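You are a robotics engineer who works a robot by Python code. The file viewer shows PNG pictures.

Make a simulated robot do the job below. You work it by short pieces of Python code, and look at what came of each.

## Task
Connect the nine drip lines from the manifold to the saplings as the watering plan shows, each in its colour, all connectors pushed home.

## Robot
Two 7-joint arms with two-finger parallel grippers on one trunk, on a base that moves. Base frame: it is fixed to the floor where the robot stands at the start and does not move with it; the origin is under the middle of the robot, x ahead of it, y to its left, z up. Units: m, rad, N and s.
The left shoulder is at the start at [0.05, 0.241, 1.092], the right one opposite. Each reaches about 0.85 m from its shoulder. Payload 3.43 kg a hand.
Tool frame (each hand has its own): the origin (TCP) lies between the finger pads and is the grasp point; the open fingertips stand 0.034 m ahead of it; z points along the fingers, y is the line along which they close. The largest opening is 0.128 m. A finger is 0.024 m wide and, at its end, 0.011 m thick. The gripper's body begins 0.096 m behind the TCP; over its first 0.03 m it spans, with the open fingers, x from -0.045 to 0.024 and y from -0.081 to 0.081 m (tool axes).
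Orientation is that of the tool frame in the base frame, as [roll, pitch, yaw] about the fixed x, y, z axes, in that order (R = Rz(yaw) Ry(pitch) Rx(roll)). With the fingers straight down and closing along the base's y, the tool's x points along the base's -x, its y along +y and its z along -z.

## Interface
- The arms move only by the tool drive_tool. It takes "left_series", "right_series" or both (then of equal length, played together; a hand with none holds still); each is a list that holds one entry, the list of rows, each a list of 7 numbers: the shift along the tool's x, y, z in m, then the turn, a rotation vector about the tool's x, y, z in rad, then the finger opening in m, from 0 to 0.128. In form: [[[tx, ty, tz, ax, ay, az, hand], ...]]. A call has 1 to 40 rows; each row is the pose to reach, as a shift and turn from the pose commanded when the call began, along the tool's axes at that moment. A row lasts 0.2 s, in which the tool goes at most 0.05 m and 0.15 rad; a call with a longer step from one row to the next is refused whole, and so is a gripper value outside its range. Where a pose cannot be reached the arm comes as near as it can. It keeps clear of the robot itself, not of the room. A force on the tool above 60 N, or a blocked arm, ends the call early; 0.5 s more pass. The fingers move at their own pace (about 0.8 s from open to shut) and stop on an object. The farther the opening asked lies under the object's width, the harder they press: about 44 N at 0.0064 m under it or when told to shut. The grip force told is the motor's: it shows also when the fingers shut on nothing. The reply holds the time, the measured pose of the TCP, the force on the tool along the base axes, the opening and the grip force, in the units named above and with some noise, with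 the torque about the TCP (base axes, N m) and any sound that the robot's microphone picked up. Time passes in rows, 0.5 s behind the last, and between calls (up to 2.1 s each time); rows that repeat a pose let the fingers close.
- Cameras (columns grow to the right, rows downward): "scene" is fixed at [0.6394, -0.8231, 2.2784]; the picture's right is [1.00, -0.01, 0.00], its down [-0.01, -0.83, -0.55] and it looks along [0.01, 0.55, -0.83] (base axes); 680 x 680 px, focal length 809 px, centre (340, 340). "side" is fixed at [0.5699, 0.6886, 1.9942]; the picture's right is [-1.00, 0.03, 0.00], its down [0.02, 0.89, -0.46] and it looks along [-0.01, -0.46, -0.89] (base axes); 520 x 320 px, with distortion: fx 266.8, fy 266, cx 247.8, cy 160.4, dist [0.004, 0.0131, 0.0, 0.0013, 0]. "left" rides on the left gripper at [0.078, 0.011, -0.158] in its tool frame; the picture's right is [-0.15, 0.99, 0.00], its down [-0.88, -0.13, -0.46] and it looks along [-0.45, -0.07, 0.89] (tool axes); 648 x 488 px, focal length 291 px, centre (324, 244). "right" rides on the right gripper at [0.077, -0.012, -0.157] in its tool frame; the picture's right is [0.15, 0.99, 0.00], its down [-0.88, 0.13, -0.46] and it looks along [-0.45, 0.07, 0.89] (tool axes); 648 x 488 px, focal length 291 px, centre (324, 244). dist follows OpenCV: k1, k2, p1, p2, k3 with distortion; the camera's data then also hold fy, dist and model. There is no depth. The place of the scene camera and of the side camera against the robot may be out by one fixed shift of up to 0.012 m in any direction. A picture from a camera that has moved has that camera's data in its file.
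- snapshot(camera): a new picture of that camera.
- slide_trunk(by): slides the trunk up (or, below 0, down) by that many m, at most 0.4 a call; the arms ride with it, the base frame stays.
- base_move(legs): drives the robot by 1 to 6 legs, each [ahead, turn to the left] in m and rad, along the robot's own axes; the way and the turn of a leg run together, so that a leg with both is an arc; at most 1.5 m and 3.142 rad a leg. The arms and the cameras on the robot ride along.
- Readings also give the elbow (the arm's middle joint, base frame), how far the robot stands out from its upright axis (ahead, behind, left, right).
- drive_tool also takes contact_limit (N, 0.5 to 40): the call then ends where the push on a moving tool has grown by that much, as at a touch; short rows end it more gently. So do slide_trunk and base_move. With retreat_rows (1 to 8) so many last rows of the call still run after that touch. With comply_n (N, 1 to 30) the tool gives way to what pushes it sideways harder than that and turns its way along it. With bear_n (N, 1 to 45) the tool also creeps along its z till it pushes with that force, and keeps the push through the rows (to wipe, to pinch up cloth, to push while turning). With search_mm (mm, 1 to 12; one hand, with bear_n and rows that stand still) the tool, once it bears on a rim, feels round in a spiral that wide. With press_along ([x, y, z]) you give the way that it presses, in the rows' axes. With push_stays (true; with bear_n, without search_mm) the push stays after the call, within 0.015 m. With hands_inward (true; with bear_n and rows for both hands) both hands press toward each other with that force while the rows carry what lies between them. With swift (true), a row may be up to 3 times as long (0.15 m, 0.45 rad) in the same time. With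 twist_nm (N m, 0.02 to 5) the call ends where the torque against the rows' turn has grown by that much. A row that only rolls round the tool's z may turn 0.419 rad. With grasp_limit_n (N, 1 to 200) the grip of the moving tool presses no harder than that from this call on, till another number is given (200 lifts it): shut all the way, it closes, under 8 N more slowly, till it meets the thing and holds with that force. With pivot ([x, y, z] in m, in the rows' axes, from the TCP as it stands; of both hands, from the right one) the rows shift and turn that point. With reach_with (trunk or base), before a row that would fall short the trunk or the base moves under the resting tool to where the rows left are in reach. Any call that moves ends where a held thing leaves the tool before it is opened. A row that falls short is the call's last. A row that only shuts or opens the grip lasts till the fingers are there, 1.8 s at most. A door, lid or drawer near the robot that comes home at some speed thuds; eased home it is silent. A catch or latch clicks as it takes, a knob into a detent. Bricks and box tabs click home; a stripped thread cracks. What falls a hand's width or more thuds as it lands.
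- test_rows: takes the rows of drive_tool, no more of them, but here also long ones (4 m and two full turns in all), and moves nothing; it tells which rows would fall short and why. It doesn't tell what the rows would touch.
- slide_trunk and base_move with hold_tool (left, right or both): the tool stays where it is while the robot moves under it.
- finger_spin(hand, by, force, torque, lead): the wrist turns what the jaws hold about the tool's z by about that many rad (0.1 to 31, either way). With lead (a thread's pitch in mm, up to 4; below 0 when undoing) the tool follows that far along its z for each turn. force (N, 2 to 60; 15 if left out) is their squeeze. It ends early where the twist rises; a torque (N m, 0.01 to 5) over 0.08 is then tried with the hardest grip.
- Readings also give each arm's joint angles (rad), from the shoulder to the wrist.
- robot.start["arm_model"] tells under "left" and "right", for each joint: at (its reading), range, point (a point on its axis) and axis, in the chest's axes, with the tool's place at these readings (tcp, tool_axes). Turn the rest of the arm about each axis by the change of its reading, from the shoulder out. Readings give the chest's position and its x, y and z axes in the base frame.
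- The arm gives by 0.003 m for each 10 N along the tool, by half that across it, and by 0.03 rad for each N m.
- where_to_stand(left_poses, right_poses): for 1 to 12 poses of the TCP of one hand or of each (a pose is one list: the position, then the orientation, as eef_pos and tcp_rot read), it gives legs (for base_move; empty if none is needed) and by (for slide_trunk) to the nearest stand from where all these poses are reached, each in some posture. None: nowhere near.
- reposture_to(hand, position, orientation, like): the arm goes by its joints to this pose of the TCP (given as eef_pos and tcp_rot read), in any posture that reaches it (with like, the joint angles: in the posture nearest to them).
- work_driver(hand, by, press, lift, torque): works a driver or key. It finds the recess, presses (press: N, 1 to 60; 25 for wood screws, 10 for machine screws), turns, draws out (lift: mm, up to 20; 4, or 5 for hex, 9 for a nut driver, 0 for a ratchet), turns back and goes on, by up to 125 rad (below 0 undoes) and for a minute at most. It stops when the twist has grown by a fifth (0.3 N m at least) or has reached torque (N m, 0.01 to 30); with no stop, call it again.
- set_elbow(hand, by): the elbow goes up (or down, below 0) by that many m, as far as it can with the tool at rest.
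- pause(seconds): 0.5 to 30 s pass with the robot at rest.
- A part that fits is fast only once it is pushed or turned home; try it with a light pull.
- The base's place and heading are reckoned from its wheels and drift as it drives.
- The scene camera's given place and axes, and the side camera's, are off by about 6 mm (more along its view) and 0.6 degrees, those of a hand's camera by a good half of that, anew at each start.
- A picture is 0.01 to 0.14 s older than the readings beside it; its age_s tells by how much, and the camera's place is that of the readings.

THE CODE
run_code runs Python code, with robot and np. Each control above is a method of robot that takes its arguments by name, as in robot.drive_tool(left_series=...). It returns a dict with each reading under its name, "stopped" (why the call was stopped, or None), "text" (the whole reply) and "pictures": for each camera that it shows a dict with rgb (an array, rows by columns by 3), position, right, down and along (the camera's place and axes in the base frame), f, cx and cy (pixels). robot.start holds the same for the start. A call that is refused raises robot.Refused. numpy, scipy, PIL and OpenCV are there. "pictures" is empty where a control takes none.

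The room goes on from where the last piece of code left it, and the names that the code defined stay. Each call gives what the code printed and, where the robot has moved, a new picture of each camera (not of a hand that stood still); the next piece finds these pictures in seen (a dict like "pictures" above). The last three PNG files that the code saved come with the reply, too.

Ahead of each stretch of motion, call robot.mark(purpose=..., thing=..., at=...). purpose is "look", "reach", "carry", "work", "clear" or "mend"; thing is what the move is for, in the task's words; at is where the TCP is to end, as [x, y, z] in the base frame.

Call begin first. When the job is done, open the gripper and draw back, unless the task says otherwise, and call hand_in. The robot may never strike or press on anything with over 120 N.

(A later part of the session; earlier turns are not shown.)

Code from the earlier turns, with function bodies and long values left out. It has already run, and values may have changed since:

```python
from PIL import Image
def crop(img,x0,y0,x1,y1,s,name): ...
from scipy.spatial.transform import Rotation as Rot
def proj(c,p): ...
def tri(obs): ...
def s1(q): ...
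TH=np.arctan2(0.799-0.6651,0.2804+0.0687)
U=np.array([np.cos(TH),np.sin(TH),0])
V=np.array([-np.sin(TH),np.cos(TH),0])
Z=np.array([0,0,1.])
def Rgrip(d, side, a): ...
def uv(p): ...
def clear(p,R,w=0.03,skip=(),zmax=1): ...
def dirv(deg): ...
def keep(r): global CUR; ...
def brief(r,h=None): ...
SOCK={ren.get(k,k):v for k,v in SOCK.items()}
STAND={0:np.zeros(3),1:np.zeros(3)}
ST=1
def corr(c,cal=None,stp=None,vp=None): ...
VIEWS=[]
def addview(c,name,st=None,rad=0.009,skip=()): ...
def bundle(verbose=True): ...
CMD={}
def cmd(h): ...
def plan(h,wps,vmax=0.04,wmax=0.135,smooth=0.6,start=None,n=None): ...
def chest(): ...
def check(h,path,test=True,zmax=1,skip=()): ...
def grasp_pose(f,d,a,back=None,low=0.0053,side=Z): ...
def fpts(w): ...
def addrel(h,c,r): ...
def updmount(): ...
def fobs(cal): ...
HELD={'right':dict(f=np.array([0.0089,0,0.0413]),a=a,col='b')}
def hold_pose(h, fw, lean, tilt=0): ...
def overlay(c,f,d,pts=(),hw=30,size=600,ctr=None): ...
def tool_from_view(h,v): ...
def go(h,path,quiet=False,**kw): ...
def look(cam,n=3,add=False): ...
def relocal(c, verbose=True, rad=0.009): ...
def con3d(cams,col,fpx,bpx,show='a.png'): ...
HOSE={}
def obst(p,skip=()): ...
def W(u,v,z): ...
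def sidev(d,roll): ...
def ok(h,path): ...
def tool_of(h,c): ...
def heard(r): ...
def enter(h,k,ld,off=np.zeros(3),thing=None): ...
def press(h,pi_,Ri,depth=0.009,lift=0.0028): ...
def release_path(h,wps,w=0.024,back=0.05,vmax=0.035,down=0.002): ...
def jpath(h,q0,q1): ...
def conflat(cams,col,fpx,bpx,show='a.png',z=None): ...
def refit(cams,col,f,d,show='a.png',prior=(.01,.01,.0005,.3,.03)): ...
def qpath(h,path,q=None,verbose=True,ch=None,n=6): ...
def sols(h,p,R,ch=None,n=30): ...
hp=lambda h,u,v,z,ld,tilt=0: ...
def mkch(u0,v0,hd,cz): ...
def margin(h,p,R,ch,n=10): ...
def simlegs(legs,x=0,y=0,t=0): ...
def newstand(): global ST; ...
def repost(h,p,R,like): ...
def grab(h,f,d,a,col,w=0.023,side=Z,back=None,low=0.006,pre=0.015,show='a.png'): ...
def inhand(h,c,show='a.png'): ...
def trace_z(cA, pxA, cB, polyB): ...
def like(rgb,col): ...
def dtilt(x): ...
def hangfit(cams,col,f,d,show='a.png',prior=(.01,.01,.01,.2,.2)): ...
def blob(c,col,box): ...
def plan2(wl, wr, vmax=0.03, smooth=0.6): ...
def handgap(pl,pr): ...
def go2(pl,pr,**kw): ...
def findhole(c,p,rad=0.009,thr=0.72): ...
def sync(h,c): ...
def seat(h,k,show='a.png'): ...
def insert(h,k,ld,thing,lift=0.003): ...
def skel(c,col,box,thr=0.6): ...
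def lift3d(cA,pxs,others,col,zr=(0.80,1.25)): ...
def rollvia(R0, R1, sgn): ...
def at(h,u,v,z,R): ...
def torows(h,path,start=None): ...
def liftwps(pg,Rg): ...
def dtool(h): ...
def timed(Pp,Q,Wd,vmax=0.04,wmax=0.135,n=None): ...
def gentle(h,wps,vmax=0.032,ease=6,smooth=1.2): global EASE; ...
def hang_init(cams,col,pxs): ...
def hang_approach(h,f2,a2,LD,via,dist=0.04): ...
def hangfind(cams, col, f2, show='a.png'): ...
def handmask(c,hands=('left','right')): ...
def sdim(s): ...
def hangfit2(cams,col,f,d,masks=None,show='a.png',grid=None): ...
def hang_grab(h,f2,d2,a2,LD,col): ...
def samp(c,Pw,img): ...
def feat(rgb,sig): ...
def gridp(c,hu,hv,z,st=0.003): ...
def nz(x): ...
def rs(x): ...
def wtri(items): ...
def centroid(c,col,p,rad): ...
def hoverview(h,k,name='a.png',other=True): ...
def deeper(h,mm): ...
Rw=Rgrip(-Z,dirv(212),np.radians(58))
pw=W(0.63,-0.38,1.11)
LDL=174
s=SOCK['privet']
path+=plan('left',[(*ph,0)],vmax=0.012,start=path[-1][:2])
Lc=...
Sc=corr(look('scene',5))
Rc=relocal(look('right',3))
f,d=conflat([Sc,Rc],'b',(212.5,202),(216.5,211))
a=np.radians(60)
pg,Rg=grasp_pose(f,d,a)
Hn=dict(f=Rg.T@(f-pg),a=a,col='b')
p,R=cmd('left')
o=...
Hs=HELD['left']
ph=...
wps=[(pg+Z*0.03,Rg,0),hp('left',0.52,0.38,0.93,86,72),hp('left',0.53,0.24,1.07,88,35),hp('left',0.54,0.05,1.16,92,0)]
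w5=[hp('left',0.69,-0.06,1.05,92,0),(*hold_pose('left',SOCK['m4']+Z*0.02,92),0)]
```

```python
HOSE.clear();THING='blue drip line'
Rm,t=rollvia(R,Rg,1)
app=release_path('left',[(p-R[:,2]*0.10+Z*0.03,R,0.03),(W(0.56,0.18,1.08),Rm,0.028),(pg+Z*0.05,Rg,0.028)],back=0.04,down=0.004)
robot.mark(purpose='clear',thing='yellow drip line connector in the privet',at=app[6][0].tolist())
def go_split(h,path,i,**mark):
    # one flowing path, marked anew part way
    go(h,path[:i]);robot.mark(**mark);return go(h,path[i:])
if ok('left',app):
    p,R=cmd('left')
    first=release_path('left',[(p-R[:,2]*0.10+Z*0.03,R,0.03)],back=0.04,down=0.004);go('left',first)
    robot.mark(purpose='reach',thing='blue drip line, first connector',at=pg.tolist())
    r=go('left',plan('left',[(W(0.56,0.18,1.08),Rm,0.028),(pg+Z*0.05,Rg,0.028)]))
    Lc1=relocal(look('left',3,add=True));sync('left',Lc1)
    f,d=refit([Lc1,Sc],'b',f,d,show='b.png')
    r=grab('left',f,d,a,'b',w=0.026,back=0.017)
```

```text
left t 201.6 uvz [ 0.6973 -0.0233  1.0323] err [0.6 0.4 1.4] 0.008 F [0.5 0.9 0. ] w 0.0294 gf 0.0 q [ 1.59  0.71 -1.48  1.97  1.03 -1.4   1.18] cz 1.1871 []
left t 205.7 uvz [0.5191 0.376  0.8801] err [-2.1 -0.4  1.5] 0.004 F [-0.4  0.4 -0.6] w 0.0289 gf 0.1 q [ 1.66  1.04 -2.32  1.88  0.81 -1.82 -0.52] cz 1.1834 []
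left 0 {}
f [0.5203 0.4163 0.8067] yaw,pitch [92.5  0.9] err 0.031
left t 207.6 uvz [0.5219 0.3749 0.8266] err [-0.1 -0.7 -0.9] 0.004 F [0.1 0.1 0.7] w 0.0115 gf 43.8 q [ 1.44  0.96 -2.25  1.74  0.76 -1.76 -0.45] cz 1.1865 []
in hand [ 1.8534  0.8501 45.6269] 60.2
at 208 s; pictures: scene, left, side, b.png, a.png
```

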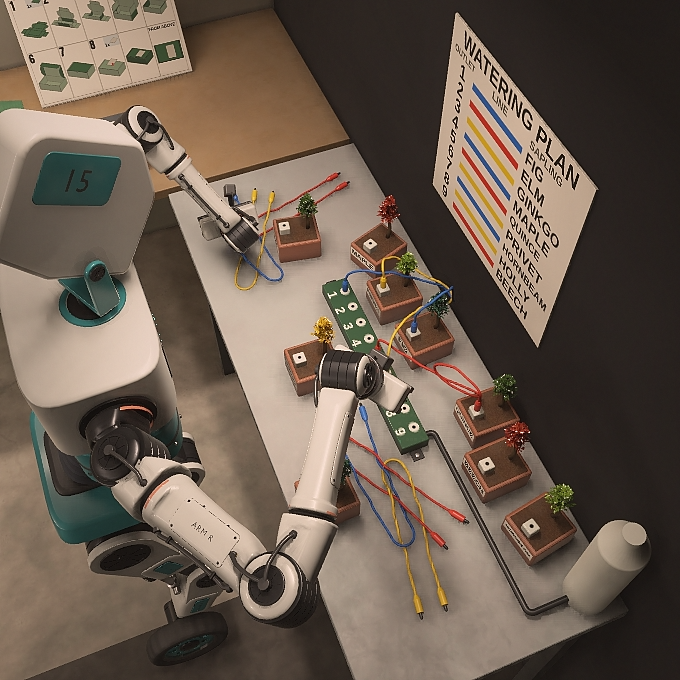

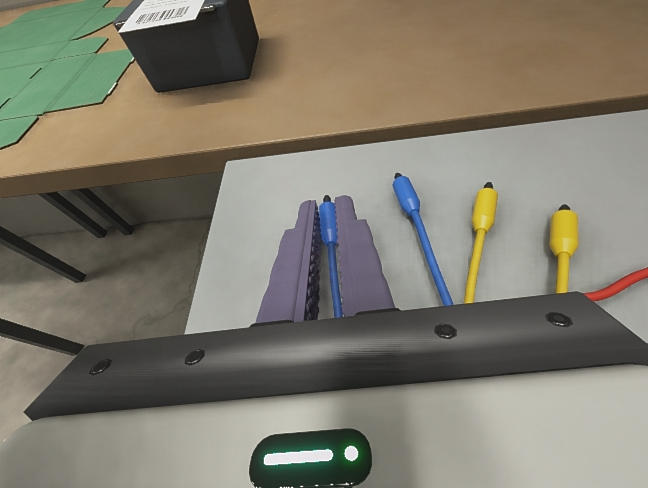

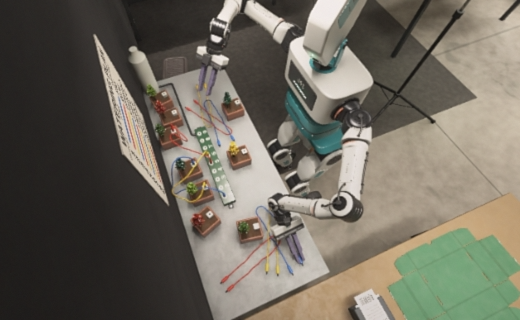

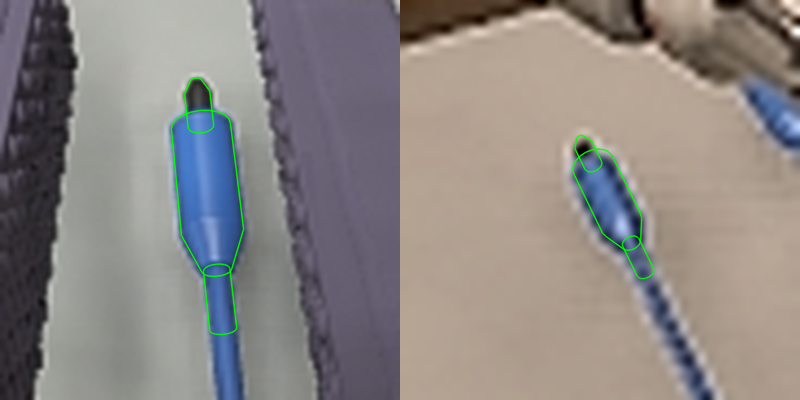

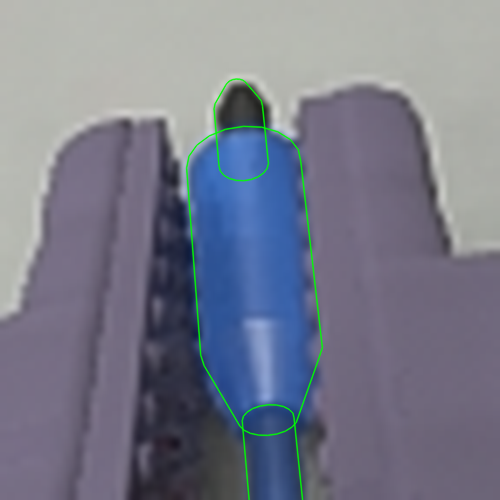

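```python
p0,R0=cmd('left')
wps=[(p0+Z*0.03,R0,0),hp('left',0.52,0.38,0.93,88,72),hp('left',0.52,0.24,1.07,90,35),hp('left',0.52,0.08,1.15,98,0)]
path=plan('left',wps,vmax=0.028)
robot.mark(purpose='carry',thing='blue drip line to outlet 4',at=hold_pose('left',SOCK['m4'],106)[0].tolist())
if ok('left',path):
    r=go('left',path);Sc=corr(look('scene',1));crop(Sc['rgb'],180,140,360,380,4,'a.png')
```

```text
left t 211.8 uvz [0.5201 0.1038 1.1899] err [ 3.   2.9 -0.6] 0.005 F [ 0.5  0.  -0.2] w 0.0115 gf 43.9 q [ 2.17  1.26 -1.58  1.86  2.29 -1.65 -0.66] cz 1.1863 []
at 213 s; pictures: scene, left, side, a.png
```

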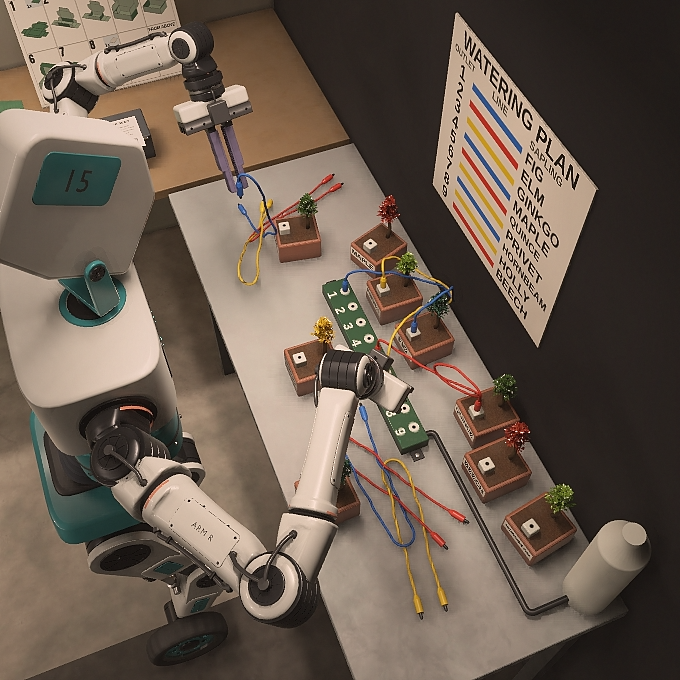

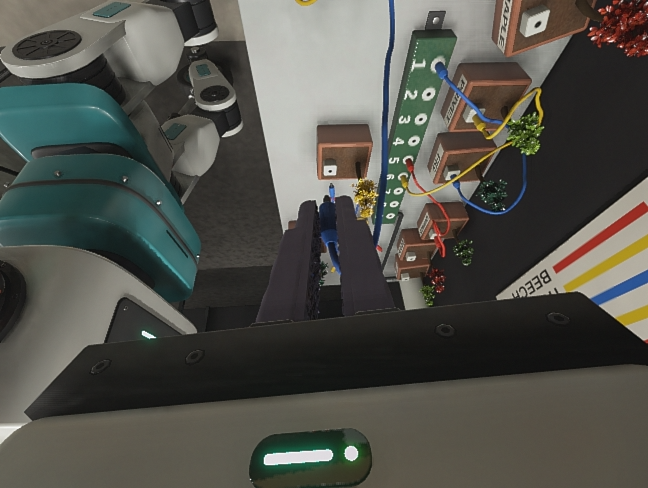

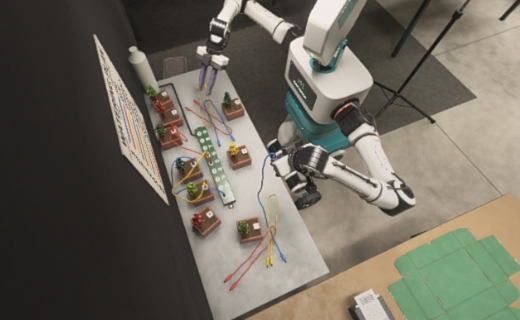

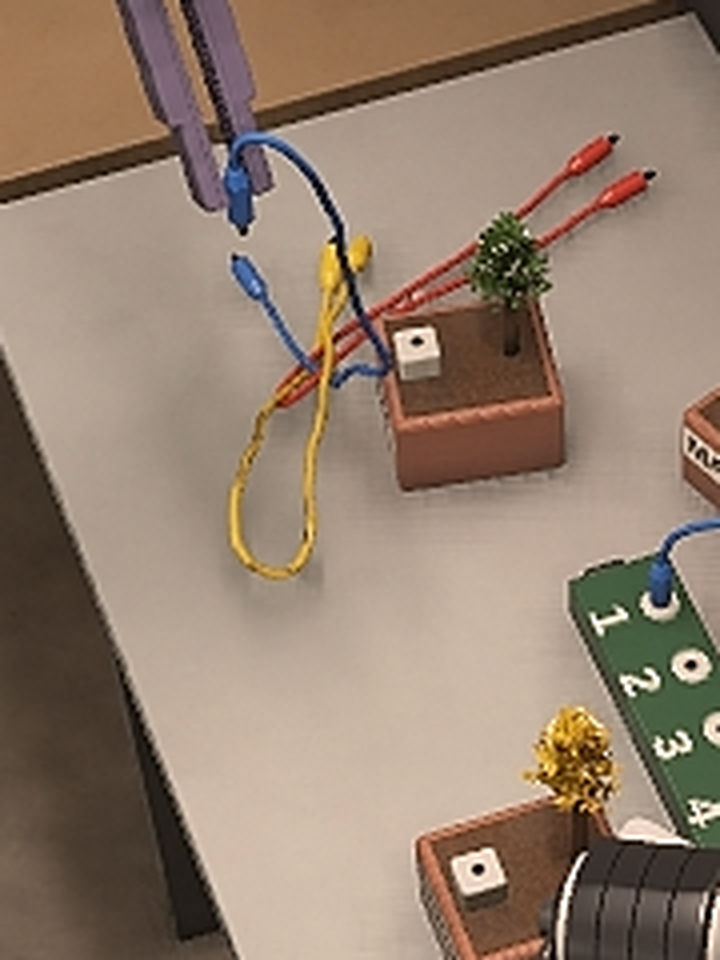

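```python
path=plan('left',[hp('left',0.50,-0.06,1.09,98,0),hp('left',0.49,-0.17,1.07,98,-5)],vmax=0.02)
check('left',path,test=False)
if ok('left',path):
    r=go('left',path);Sc=corr(look('scene',1));crop(Sc['rgb'],180,140,360,380,4,'a.png')
```

```text
15 rows; least clearance 0.114 tree_ginkgo at row 13; last 0.114 tree_ginkgo
my ik err 0.0000 armclear 0.081 q [ 1.79  0.75 -1.37  2.21  1.88 -1.14  0.07]
left t 219.5 uvz [ 0.4885 -0.1456  1.1105] err [2.  0.1 2. ] 0.007 F [-0.2  0.1 -0.5] w 0.0115 gf 43.7 q [ 2.08  0.77 -1.67  2.21  2.03 -0.95 -0.03] cz 1.186 []
at 220 s; pictures: scene, left, side, a.png
```

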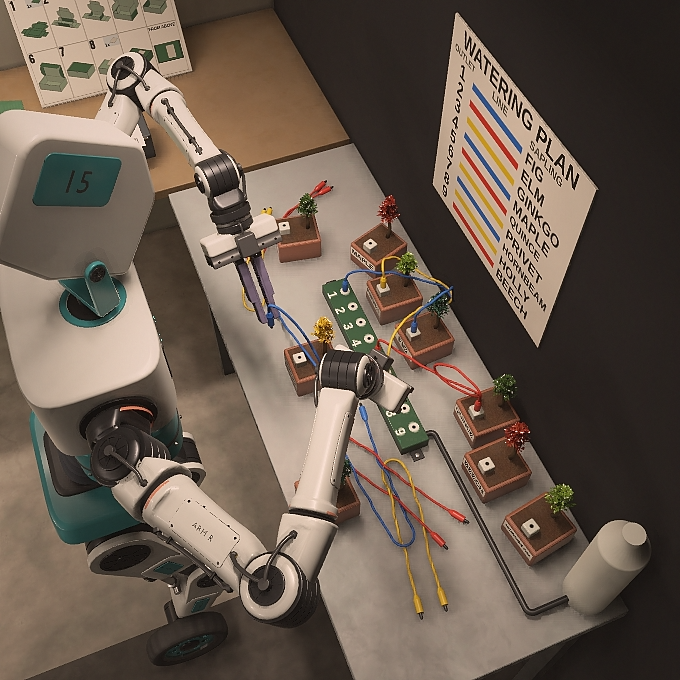

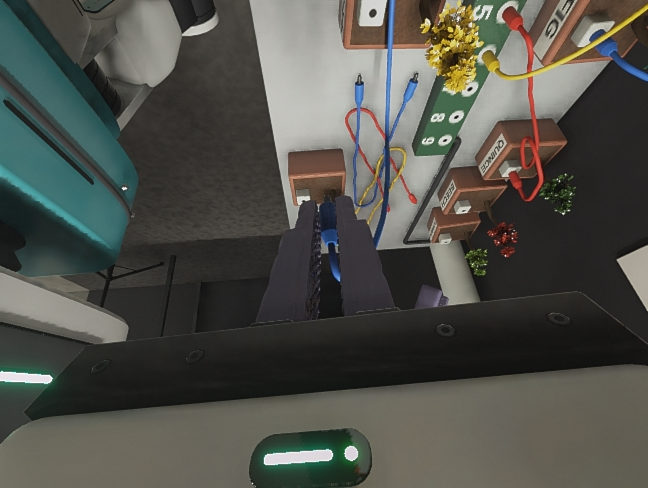

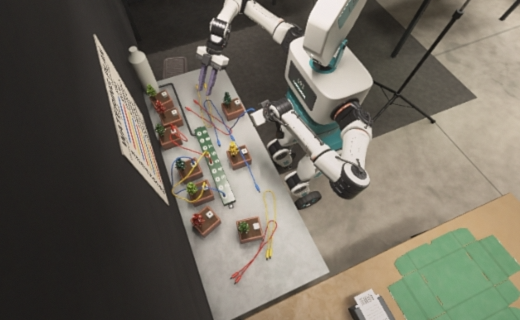

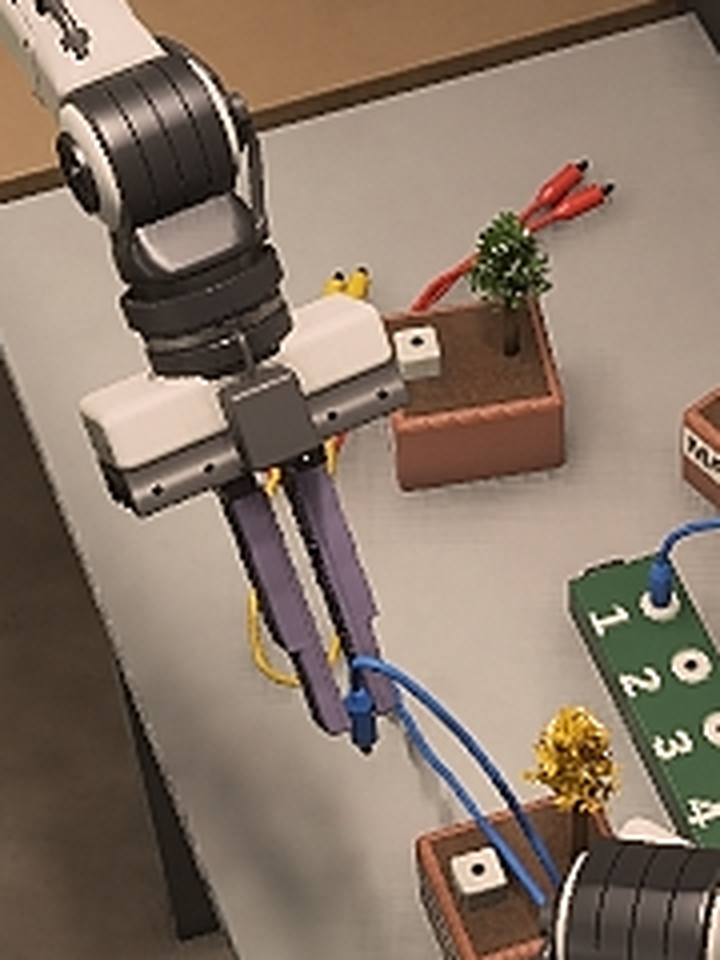

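```python
HL=HELD['left'];HELD['right']=dict(f=np.array([0.007,0,0.042]),a=np.radians(53))
T=[]
for k,h,ld in [('m4','left',106),('m3','left',125),('m2','right',150),('m2','left',145),('maple','right',185),('maple','right',200),('elm','left',150),('elm','left',200),('ginkgo','right',240),('ginkgo','left',120)]:
    ph,Rh=hold_pose(h,SOCK[k],ld);cl=clear(ph,Rh,0.024,zmax=-0.01);print(k,h,ld,round(cl[0],3),cl[1]);T.append((k+h[0]+str(ld),h,ph+Z*0.02,Rh))
T.append(('handR','right',*hold_pose('right',W(0.57,0.03,0.96),240)));T.append(('highL','left',*hold_pose('left',W(0.50,0.05,1.42),110,np.radians(-20))))
T.append(('highRmaple','right',*hold_pose('right',W(0.80,0.0,1.15),200,np.radians(-8))))
T.append(('RA','left',*grasp_pose(W(0.82,0.36,0.8065),dirv(25),np.radians(52))));T.append(('YA','left',*grasp_pose(W(0.62,0.34,0.8065),dirv(65),np.radians(50))))
c=uv(chest()[0]);print(c)
for st_ in [(c[0],c[1],15,1.186),(c[0],c[1],22,1.186),(c[0]+0.03,c[1]+0.005,17,1.186)]:
    print(st_,' '.join(k+':'+margin(h,p,R,mkch(*st_)) for k,h,p,R in T))
```

```text
m4 left 106 0.017 plug_privet
m3 left 125 0.03 plug_m1
m2 right 150 0.007 plug_m1
m2 left 145 0.006 plug_m1
maple right 185 0.025 tree_elm
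maple right 200 0.047 cube_maple
elm left 150 0.042 tree_elm
elm left 200 0.039 tree_elm
ginkgo right 240 0.024 tree_ginkgo
ginkgo left 120 0.025 tree_ginkgo
[ 0.1511 -0.1643  1.186 ]
(np.float64(0.15111986457466464), np.float64(-0.16426267743971576), 15, 1.186) m4l106:0.53- m3l125:0.71- m2r150:0.22- m2l145:0.83- mapler185:0.03- mapler200:0.24- elml150:0.83- elml200:0.61+ ginkgor240:0.05+ ginkgol120:0.50- handR:0.48+ highL:0.27+ highRmaple:0.61+ RA:0.93- YA:0.51-
(np.float64(0.15111986457466464), np.float64(-0.16426267743971576), 22, 1.186) m4l106:0.30- m3l125:0.51- m2r150:0.37+ m2l145:0.64- mapler185:0.30- mapler200:0.46- elml150:0.96- elml200:0.74+ ginkgor240:none ginkgol120:0.61- handR:0.37+ highL:0.31+ highRmaple:0.65+ RA:0.71- YA:0.56-
(np.float64(0.18111986457466464), np.float64(-0.15926267743971576), 17, 1.186) m4l106:0.56- m3l125:0.73- m2r150:0.28- m2l145:0.83- mapler185:0.20- mapler200:0.36- elml150:0.73- elml200:0.52+ ginkgor240:none ginkgol120:0.42- handR:0.37+ highL:0.30+ highRmaple:0.67+ RA:0.94- YA:0.47-
at 220 s; pictures: none, as the robot has not moved
```

```python
def rotpose(p,R,deg):
    c0=chest()[0];Rz=Rot.from_euler('z',np.radians(deg)).as_matrix();return c0+Rz@(p-c0),Rz@R
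for dg in(18,22):
    ch=(chest()[0],Rot.from_euler('z',np.radians(dg)).as_matrix()@chest()[1])
    sR=rotpose(*cmd('right'),dg);sL=rotpose(*cmd('left'),dg);print(uv(sR[0]),uv(sL[0]))
    wr=[hp('right',0.53,-0.06,1.06,240),hp('right',0.56,0.05,0.96,240),hp('right',0.58,0.0,1.08,235),hp('right',0.64,-0.25,1.15,220),hp('right',0.78,-0.02,1.17,205,-5),hp('right',0.82,0.07,1.05,200),(*hold_pose('right',SOCK['maple'],200),0)]
    qpath('right',plan('right',wr,start=sR),ch=ch,n=8)
    wl=[hp('left',0.49,0.0,1.25,115,-10),hp('left',0.49,0.07,1.42,115,-20),hp('left',0.62,0.05,1.3,110,-5),hp('left',0.69,-0.06,1.05,106),(*hold_pose('left',SOCK['m4'],106),0)]
    qpath('left',plan('left',wl,start=sL),ch=ch,n=5)
```

```text
[ 0.6732 -0.2215  1.11  ] [ 0.4644 -0.0429  1.1085]
[[ 0.    1.92  1.13 -1.55  2.11 -1.51  1.28 -2.67  0.    0.18]
 [ 4.    1.92  0.82 -1.51  2.35 -1.67  1.22 -2.21  0.    0.08]
 [ 9.    1.84  0.44 -1.63  2.09 -1.9   1.15 -2.05  0.    0.12]
 [13.    2.01  0.81 -1.5   2.21 -1.6   1.3  -2.19  0.    0.1 ]
 [18.    2.06  1.03 -1.44  2.1  -1.55  1.45 -2.33  0.    0.14]
 [22.    2.04  0.53 -1.57  1.64 -1.75  1.38 -2.14  0.    0.17]
 [27.    1.81  0.04 -1.72  1.01 -1.83  1.21 -2.12  0.    0.15]
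 [32.    1.55 -0.07 -1.85  0.92 -2.04  1.02 -1.94  0.    0.09]] maxerr 0.0 minclear 0.072
[[ 0.    2.05  0.79 -1.6   2.19  2.05 -1.01 -0.04  0.    0.08]
 [ 6.    2.09  0.78 -1.14  1.59  2.33 -1.58 -0.26  0.    0.14]
 [13.    2.03  0.35 -1.21  0.91  2.11 -1.8  -0.68  0.    0.17]
 [19.    1.69  0.22 -1.34  1.11  1.9  -1.44 -0.68  0.    0.18]
 [26.    1.28 -0.01 -1.41  0.87  1.63 -1.14 -0.85  0.    0.12]] maxerr 0.0 minclear 0.083
[ 0.6759 -0.1849  1.11  ] [ 0.4552 -0.0214  1.1085]
[[ 0.    1.92  1.13 -1.55  2.12 -1.51  1.28 -2.66  0.    0.17]
 [ 4.    1.93  0.84 -1.51  2.4  -1.7   1.25 -2.13  0.    0.07]
 [ 9.    1.87  0.54 -1.61  2.15 -1.87  1.2  -2.02  0.    0.11]
 [13.    2.03  0.93 -1.48  2.27 -1.58  1.35 -2.18  0.    0.09]
 [18.    2.07  1.09 -1.42  2.14 -1.56  1.49 -2.29  0.    0.14]
 [22.    2.04  0.6  -1.57  1.69 -1.77  1.42 -2.11  0.    0.17]
 [27.    1.82  0.15 -1.73  1.12 -1.86  1.23 -2.05  0.    0.16]
 [32.    1.57  0.06 -1.86  1.05 -2.07  1.05 -1.86  0.    0.09]] maxerr 0.0 minclear 0.065
[[ 0.    2.05  0.78 -1.6   2.18  2.05 -1.01 -0.05  0.    0.08]
 [ 6.    2.07  0.69 -1.13  1.52  2.33 -1.59 -0.31  0.    0.16]
 [13.    2.03  0.22 -1.2   0.78  2.09 -1.81 -0.75  0.    0.15]
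 [19.    1.69  0.09 -1.33  0.99  1.89 -1.46 -0.74  0.    0.16]
 [26.    1.29 -0.15 -1.4   0.71  1.65 -1.16 -0.95  0.    0.12]] maxerr 0.0 minclear 0.084
at 220 s; pictures: none, as the robot has not moved
```

```python
r=keep(robot.base_move(legs=[[0.0,0.33]]));brief(r);newstand()
for h in('right','left'):
    v=look(h,3);addrel(h,v,CUR);addview(v,h,rad=0.012)
bundle(False);print(STAND[ST],uv(chest()[0]),np.degrees(np.arctan2(chest()[1][1,0],chest()[1][0,0])-TH))
path=gentle('left',[hp('left',0.48,0.02,1.25,115,-10),hp('left',0.50,0.07,1.42,115,-20)],vmax=0.03)
if ok('left',path): r=go('left',path)
```

```text
left p [0.4477 0.1287 1.1107] F [0.0, 0.0, -1.0] w 0.0115 gf 43.7 q [2.075, 0.773, -1.674, 2.21, 2.028, -0.948, -0.035]
right p [0.7056 0.0366 1.1091] F [-0.8, -0.1, 0.7] w 0.0345 gf 0.0 q [1.934, 1.15, -1.566, 2.072, -1.494, 1.276, -2.724]
stopped: None | t 221.3 | base [0.2002, -0.0991, 0.707] [0.2, -0.102, 1.186]
right 6 {'m2': (1.4, 0.7), 'm3': (1.4, 0.9), 'm4': (1.5, 1.3), 'm7': (1.9, 2.9), 'elm': (1.5, -0.1), 'ginkgo': (0.9, 1.1)}
left 8 {'m2': (4.0, -3.7), 'm3': (3.4, -2.8), 'm4': (3.1, -2.2), 'm8': (2.1, -1.0), 'm9': (2.1, -0.8), 'ginkgo': (1.8, -1.5), 'beech': (2.5, -0.6), 'holly': (1.5, -0.2)}
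[ 0.0012  0.0017 -0.0095] [ 0.1519 -0.1657  1.186 ] 18.99008413253388
left t 226.3 uvz [0.4854 0.1014 1.4511] err [-0.4  0.9  0.2] 0.005 F [ 0.3  0.2 -0.8] w 0.0115 gf 44.2 q [ 2.34  0.68 -1.33  1.1   2.51 -1.74 -0.48] cz 1.1861 []
at 227 s; pictures: scene, right, left, side
```

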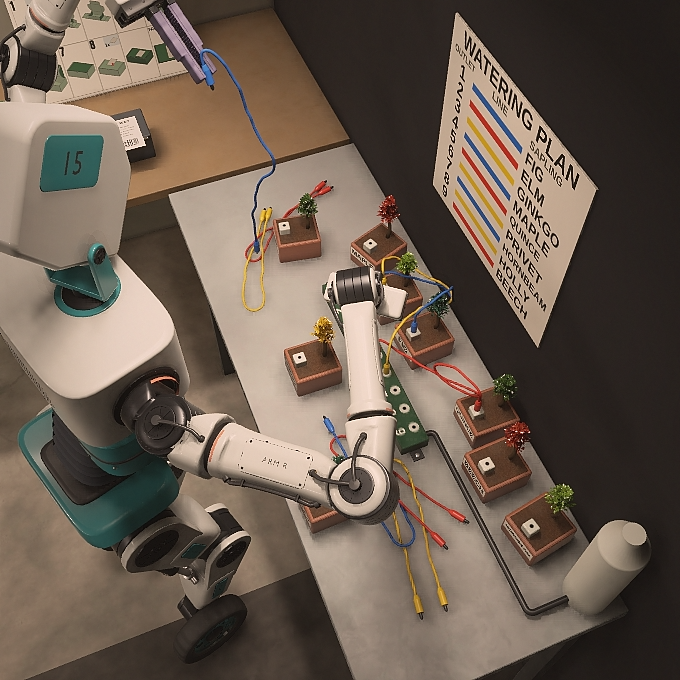

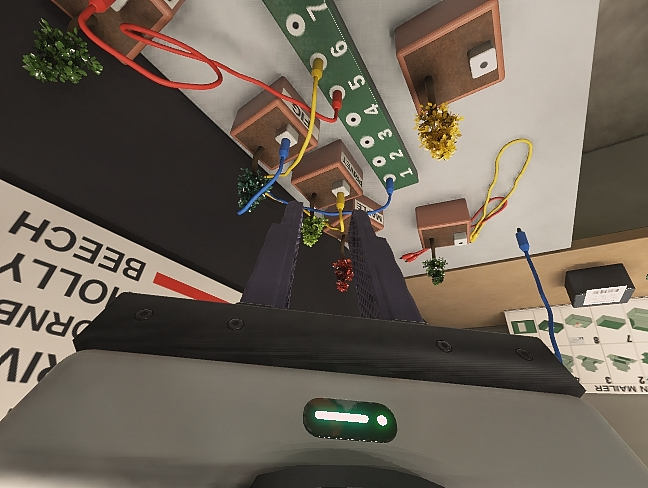

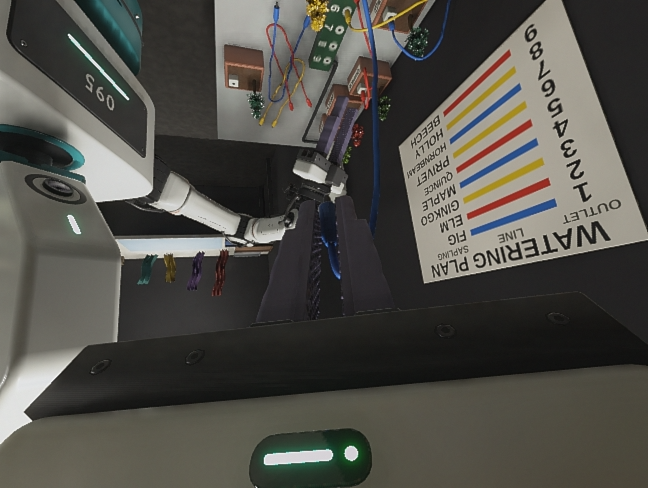

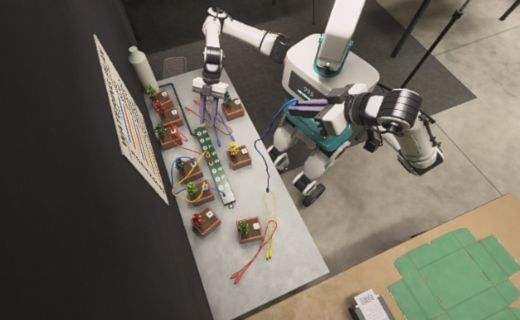

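```python
Sc=corr(look('scene',1));Rc=relocal(look('right',1));Dc=corr(look('side',1));sync('right',Rc)
p,e=tri([(Sc,257,248),(Rc,522,240)]);print(uv(p),e,proj(Dc,p))
f2,d2=hangfit2([Rc,Sc],'b',p-Z*0.014,-Z,show='a.png',grid=[(i*.005,j*.005,k*.005,0,0,0) for i in range(-2,3) for j in range(-2,3) for k in range(-1,2)])
a2=np.radians(55);LD=250
hang_approach('right',f2,a2,LD,-V*0.05+U*0.02+Z*0.07,dist=0.05)
```

```text
relocal right 6 [0.1 0.5 0.3 0.8 0.6 0.4] res 0.15
[0.5475 0.1034 0.9615] [array([ 0.1, -0.1]), array([ 0.3, -0.2])] [266.5935 187.6295]
f [0.5391 0.0912 0.9447] d [-0.0376  0.0164 -0.9992] scale 0.971 err 0.03
11 rows; least clearance 0.037 tree_ginkgo at row 4; last 0.079 tree_ginkgo
my ik err 0.0000 armclear 0.098 q [ 1.7   0.39 -1.71  2.11 -2.02  1.05 -2.15]
right t 232.0 uvz [0.5155 0.0262 0.9888] err [0.5 1.1 0.4] 0.006 F [ 0.3  0.1 -0.1] w 0.0396 gf 0.1 q [ 1.7   0.39 -1.7   2.1  -2.01  1.05 -2.15] cz 1.1842 []
at 232 s; pictures: scene, right, side, a.png
```

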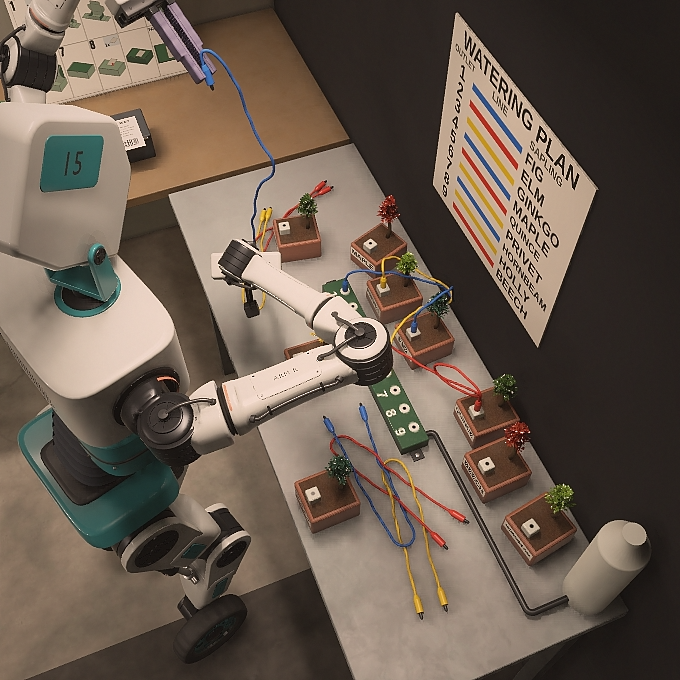

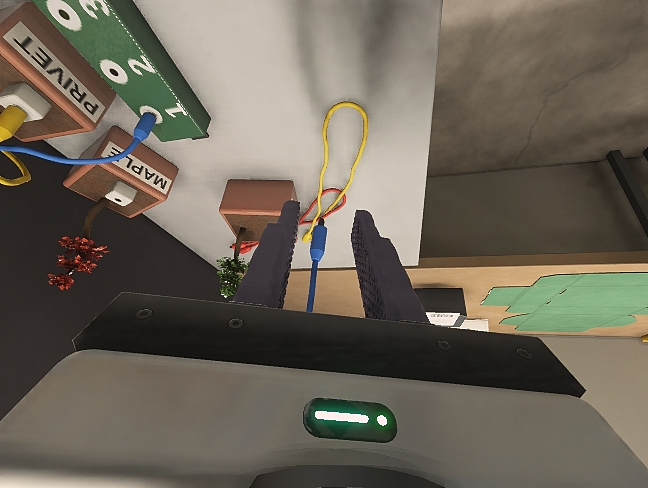

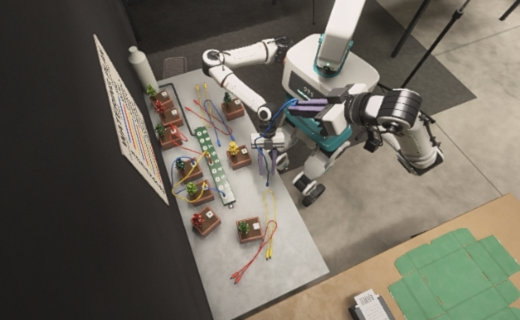

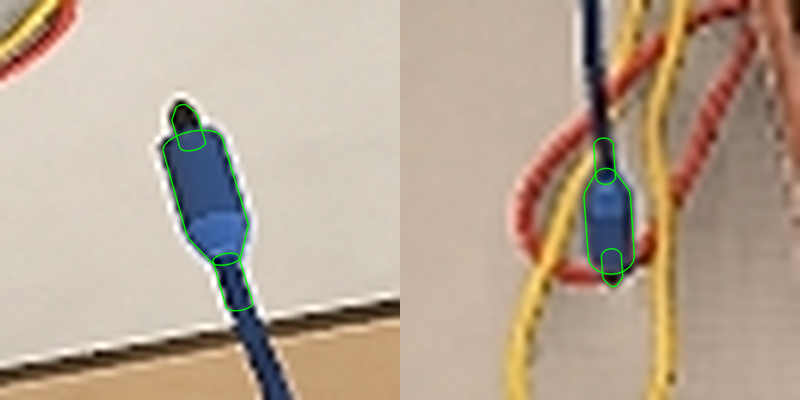

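```python
def hang_measure(h,col,f2,d2):
    c=relocal(look(h,3));Sc=corr(look('scene',4));Dc=corr(look('side',6));sync(h,c)
    # in the hand picture: direction of the ray and the tilt; depth from the fixed cameras
    g=[(i*.004,j*.004,k*.004,0,0,0) for i in range(-2,3) for j in range(-2,3) for k in range(-2,3)]
    f,d=hangfit2([c],col,f2,d2,show=None,grid=g);mid=f-d*0.0155;items=[(c,proj(c,mid),0.0005)]
    m0=f2-d2*0.0155
    for cc,rad in((Sc,7),(Dc,4)): items.append((cc,centroid(cc,col,m0,rad),0.0015))
    m_,e=wtri(items);f=m_+d*0.015;print('f',uv(f),e)
    Image.fromarray(np.hstack([overlay(c,f,d,hw=32,size=450,ctr=m_),overlay(Sc,f,d,hw=18,size=450),overlay(Dc,f,d,hw=12,size=450)])).save('b.png')
    return f,d
f2,d2=hang_measure('right','b',f2,d2)
```

```text
relocal right 3 [ 0.8  0.1  0.4  0.1 -1.5 -0.6] res 0.05
f [0.5373 0.0894 0.9417] d [-0.0576 -0.0093 -0.9983] scale 1.015 err 0.011
f [0.5368 0.0886 0.9438] [array([0.1, 1.2]), array([1.7, 4.8]), array([0.3, 0.8])]
at 232 s; pictures: b.png
```

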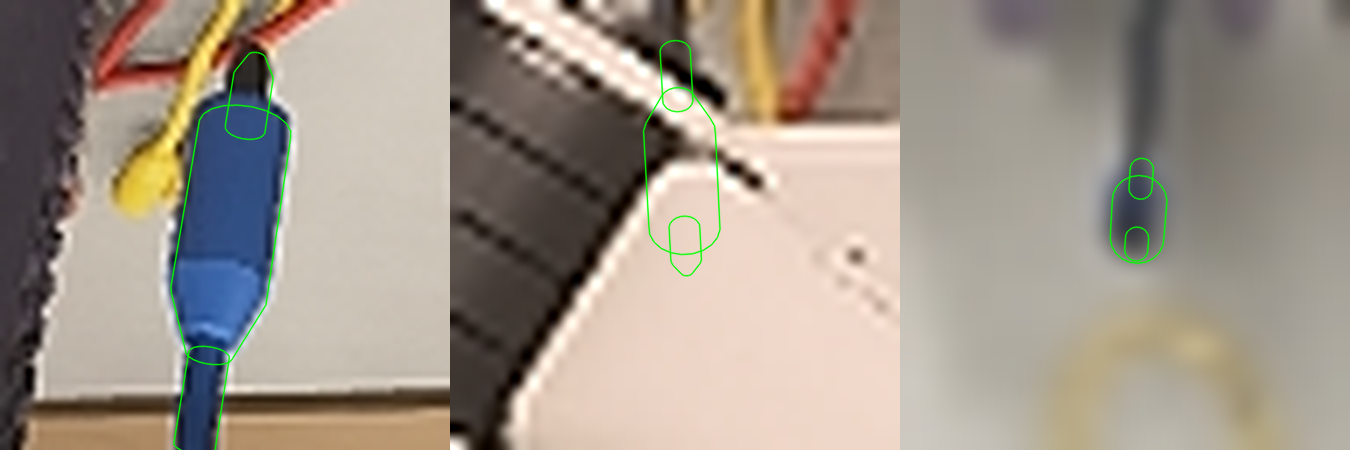

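```python
def hang_measure(h,col,f2,d2,use=('scene','side')):
    c=relocal(look(h,3));sync(h,c)
    g=[(i*.004,j*.004,k*.004,0,0,0) for i in range(-2,3) for j in range(-2,3) for k in range(-2,3)]
    f,d=hangfit2([c],col,f2,d2,show=None,grid=g);mid=f-d*0.0155;items=[(c,proj(c,mid),0.0003)]
    m0=f2-d2*0.0155;cs=[]
    for n,rad in(('scene',7),('side',4)):
        if n in use: cc=corr(look(n,5));cs.append((cc,rad));items.append((cc,centroid(cc,col,m0,rad),0.0015))
    m_,e=wtri(items);f=m_+d*0.0155;print('f',uv(f),e)
    Image.fromarray(np.hstack([overlay(c,f,d,hw=32,size=400,ctr=m_)]+[overlay(cc,f,d,hw=rad*3,size=400) for cc,rad in cs])).save('b.png')
    return f,d
fp=f2.copy();f2,d2=hang_measure('right','b',f2,d2,use=('side',))
if np.linalg.norm(f2-fp)<0.006: r=hang_grab('right',f2,d2,a2,LD,'b')
```

```text
relocal right 3 [ 0.8  0.1  0.4  0.1 -1.6 -0.6] res 0.05
f [0.5364 0.0867 0.9433] d [-0.0642 -0.0265 -0.9976] scale 1.002 err 0.01
f [0.5359 0.0849 0.9443] [array([-0., -0.]), array([ 0.1, -0. ])]
right t 234.2 uvz [0.5317 0.0654 0.9825] err [ 0.3 -1.4 -0.4] 0.003 F [-0.2 -0.  -0.4] w 0.0117 gf 43.9 q [ 1.67  0.29 -1.69  1.89 -1.88  1.01 -2.3 ] cz 1.1842 []
relocal right 3 [-0.2 -0.2  0.2 -0.3  0.2  0.6] res 0.05
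in hand [ 3.7308  1.0928 42.8979] 54.8
at 234 s; pictures: scene, right, side, b.png, a.png
```

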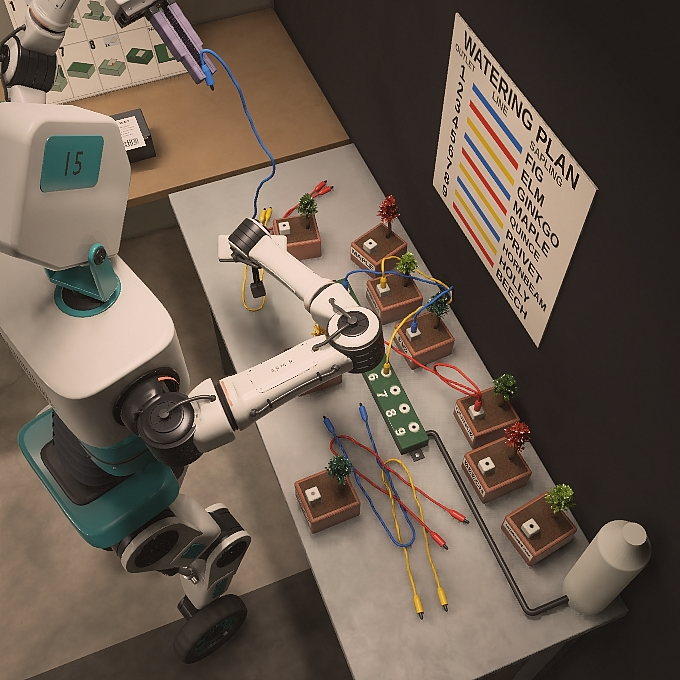

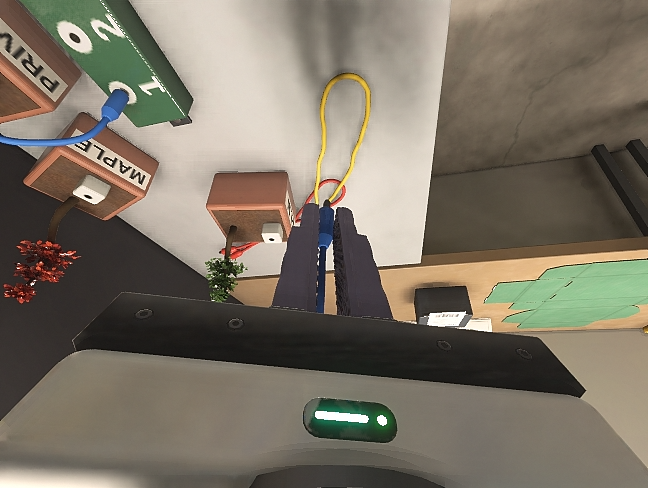

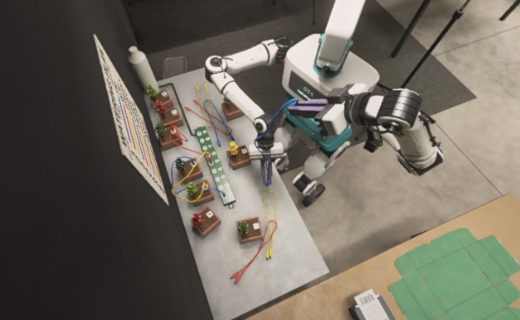

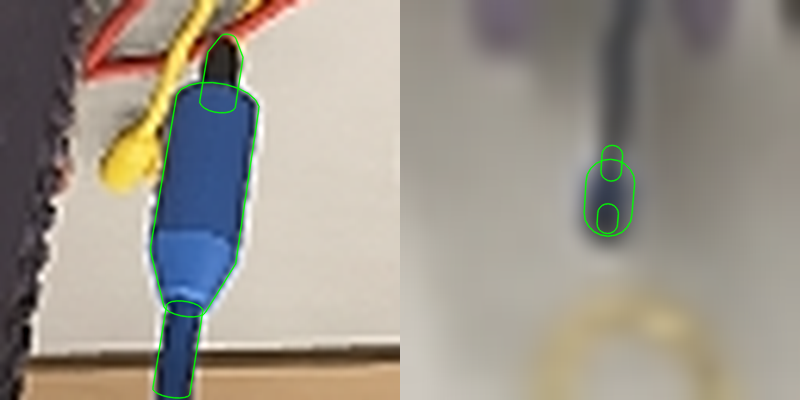

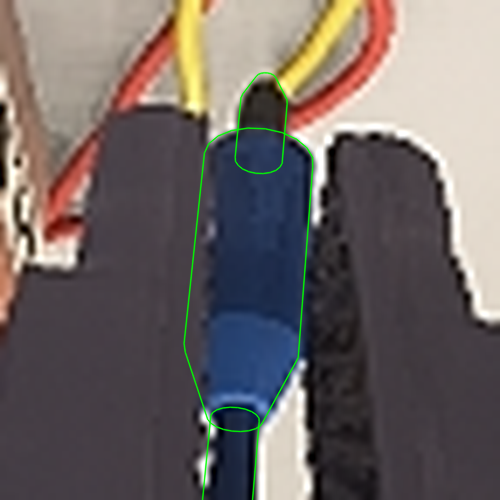

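```python
CMD.pop('left',None);LDL=107
wl=[hp('left',0.55,0.10,1.42,115,-18),hp('left',0.68,0.07,1.32,110,-8),hp('left',0.70,-0.03,1.08,LDL),(*hold_pose('left',SOCK['m4']+Z*0.10+V*0.008,LDL),0),(*hold_pose('left',SOCK['m4']+Z*0.026,LDL),0)]
wr=[hp('right',0.56,0.0,1.08,240),hp('right',0.68,-0.24,1.20,225),hp('right',0.76,-0.33,1.24,218),hp('right',0.78,-0.31,1.24,215),hp('right',0.78,-0.29,1.21,215)]
pl,pr=plan2(wl,wr,vmax=0.03,smooth=0.5);handgap(pl,pr);check('left',pl,test=False,zmax=-0.01);check('right',pr,test=False)
robot.mark(purpose='carry',thing='blue drip line to outlet 4 and the maple',at=hold_pose('left',SOCK['m4'],LDL)[0].tolist())
r=go2(pl,pr)
if r: Lc,Sc,Rc=hoverview('left','m4')
```

```text
hand gap 0.211 tcp dist [0.46 0.42 0.38 0.35 0.34 0.34 0.35 0.36 0.35 0.34 0.35 0.36 0.37 0.37 0.38 0.4  0.41]
33 rows; least clearance 0.024 tree_ginkgo at row 32; last 0.024 tree_ginkgo
my ik err 0.0233 armclear 0.107 q [ 1.31  0.   -1.37  0.92  1.61 -1.18 -0.79]
33 rows; least clearance 0.099 tree_ginkgo at row 0; last 0.131 wall
my ik err 0.0000 armclear 0.105 q [ 2.08  1.06 -1.41  1.6  -1.47  1.57 -2.83]
left hand would fall short: row 13, 14, 15, 16 (row 13: joint 6 at its end (1 is at the shoulder); short by 0.015 m and 0.017 rad; another posture of the arm reaches the last pose; with reach_with the robot looks for a place from which the rows are in reach)
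at 234 s; pictures: scene, side
```

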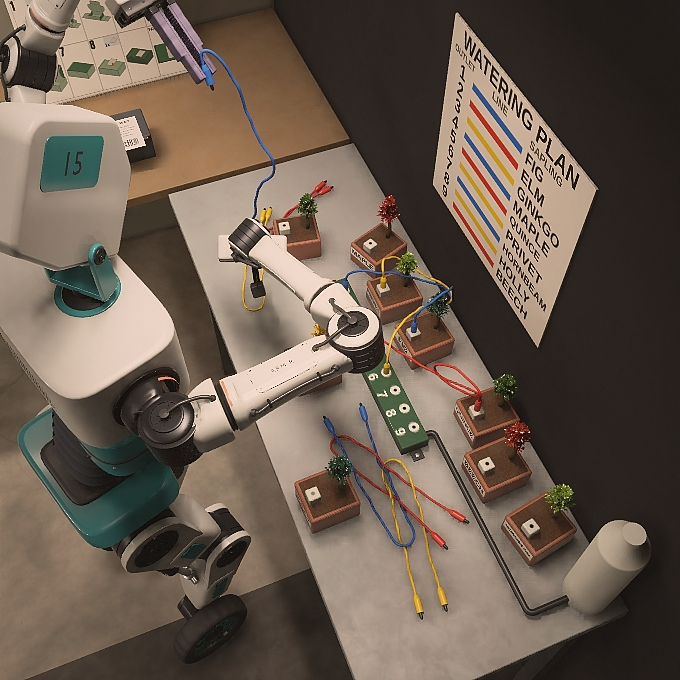

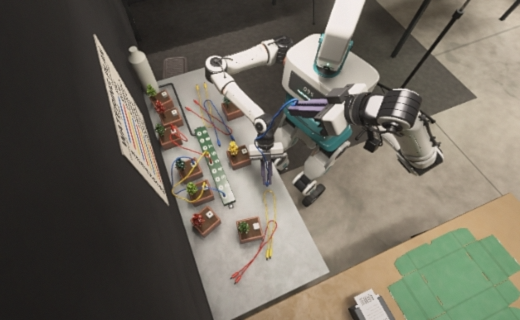

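```python
wl=[hp('left',0.54,0.10,1.41,115,-20),hp('left',0.66,0.07,1.28,112,-16),hp('left',0.70,-0.03,1.08,LDL,-3),(*hold_pose('left',SOCK['m4']+Z*0.10+V*0.008,LDL),0),(*hold_pose('left',SOCK['m4']+Z*0.026,LDL),0)]
wr=[hp('right',0.56,0.0,1.08,240),hp('right',0.68,-0.26,1.20,225),hp('right',0.76,-0.33,1.24,215),hp('right',0.78,-0.31,1.24,212),hp('right',0.78,-0.29,1.21,212)]
pl,pr=plan2(wl,wr,vmax=0.034,smooth=0.5);handgap(pl,pr);check('left',pl,test=False,zmax=-0.01)
r=go2(pl,pr)
if r: Lc,Sc,Rc=hoverview('left','m4')
```

```text
hand gap 0.208 tcp dist [0.46 0.41 0.36 0.34 0.33 0.34 0.36 0.37 0.36 0.36 0.37 0.37 0.38 0.4  0.41]
29 rows; least clearance 0.024 tree_ginkgo at row 28; last 0.024 tree_ginkgo
my ik err 0.0000 armclear 0.132 q [ 1.32  0.01 -1.38  0.92  1.62 -1.18 -0.79]
left t 240.5 uvz [ 0.7075 -0.0932  0.8963] err [-1.1  1.3 -0.9] F [0.2 0.3 0.1] w 0.0115 q [ 1.52  0.01 -1.79  0.94  2.05 -0.97 -0.84]
right t 240.5 uvz [ 0.7622 -0.3003  1.2477] err [0.6 1.2 0.5] F [-0.4  0.  -0.5] w 0.0117 q [ 2.1   1.04 -1.43  1.61 -1.49  1.58 -2.77]
[]
left 4 {'m2': (2.4, -0.4), 'm3': (1.7, -0.3), 'm4': (1.7, -0.4), 'ginkgo': (2.4, -0.3)}
relocal left 4 [-0.9 -0.5  0.1 -0.7  0.2 -1.2] res 0.16
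f-sock [-1.1018  1.635  24.7774] dir [ 0.0035 -0.0003 -1.    ]
relocal right 2 [-0.2 -0.1  0.   0.2  1.1 -1.6] res 0.09
at 241 s; pictures: scene, right, left, side, a.png
```

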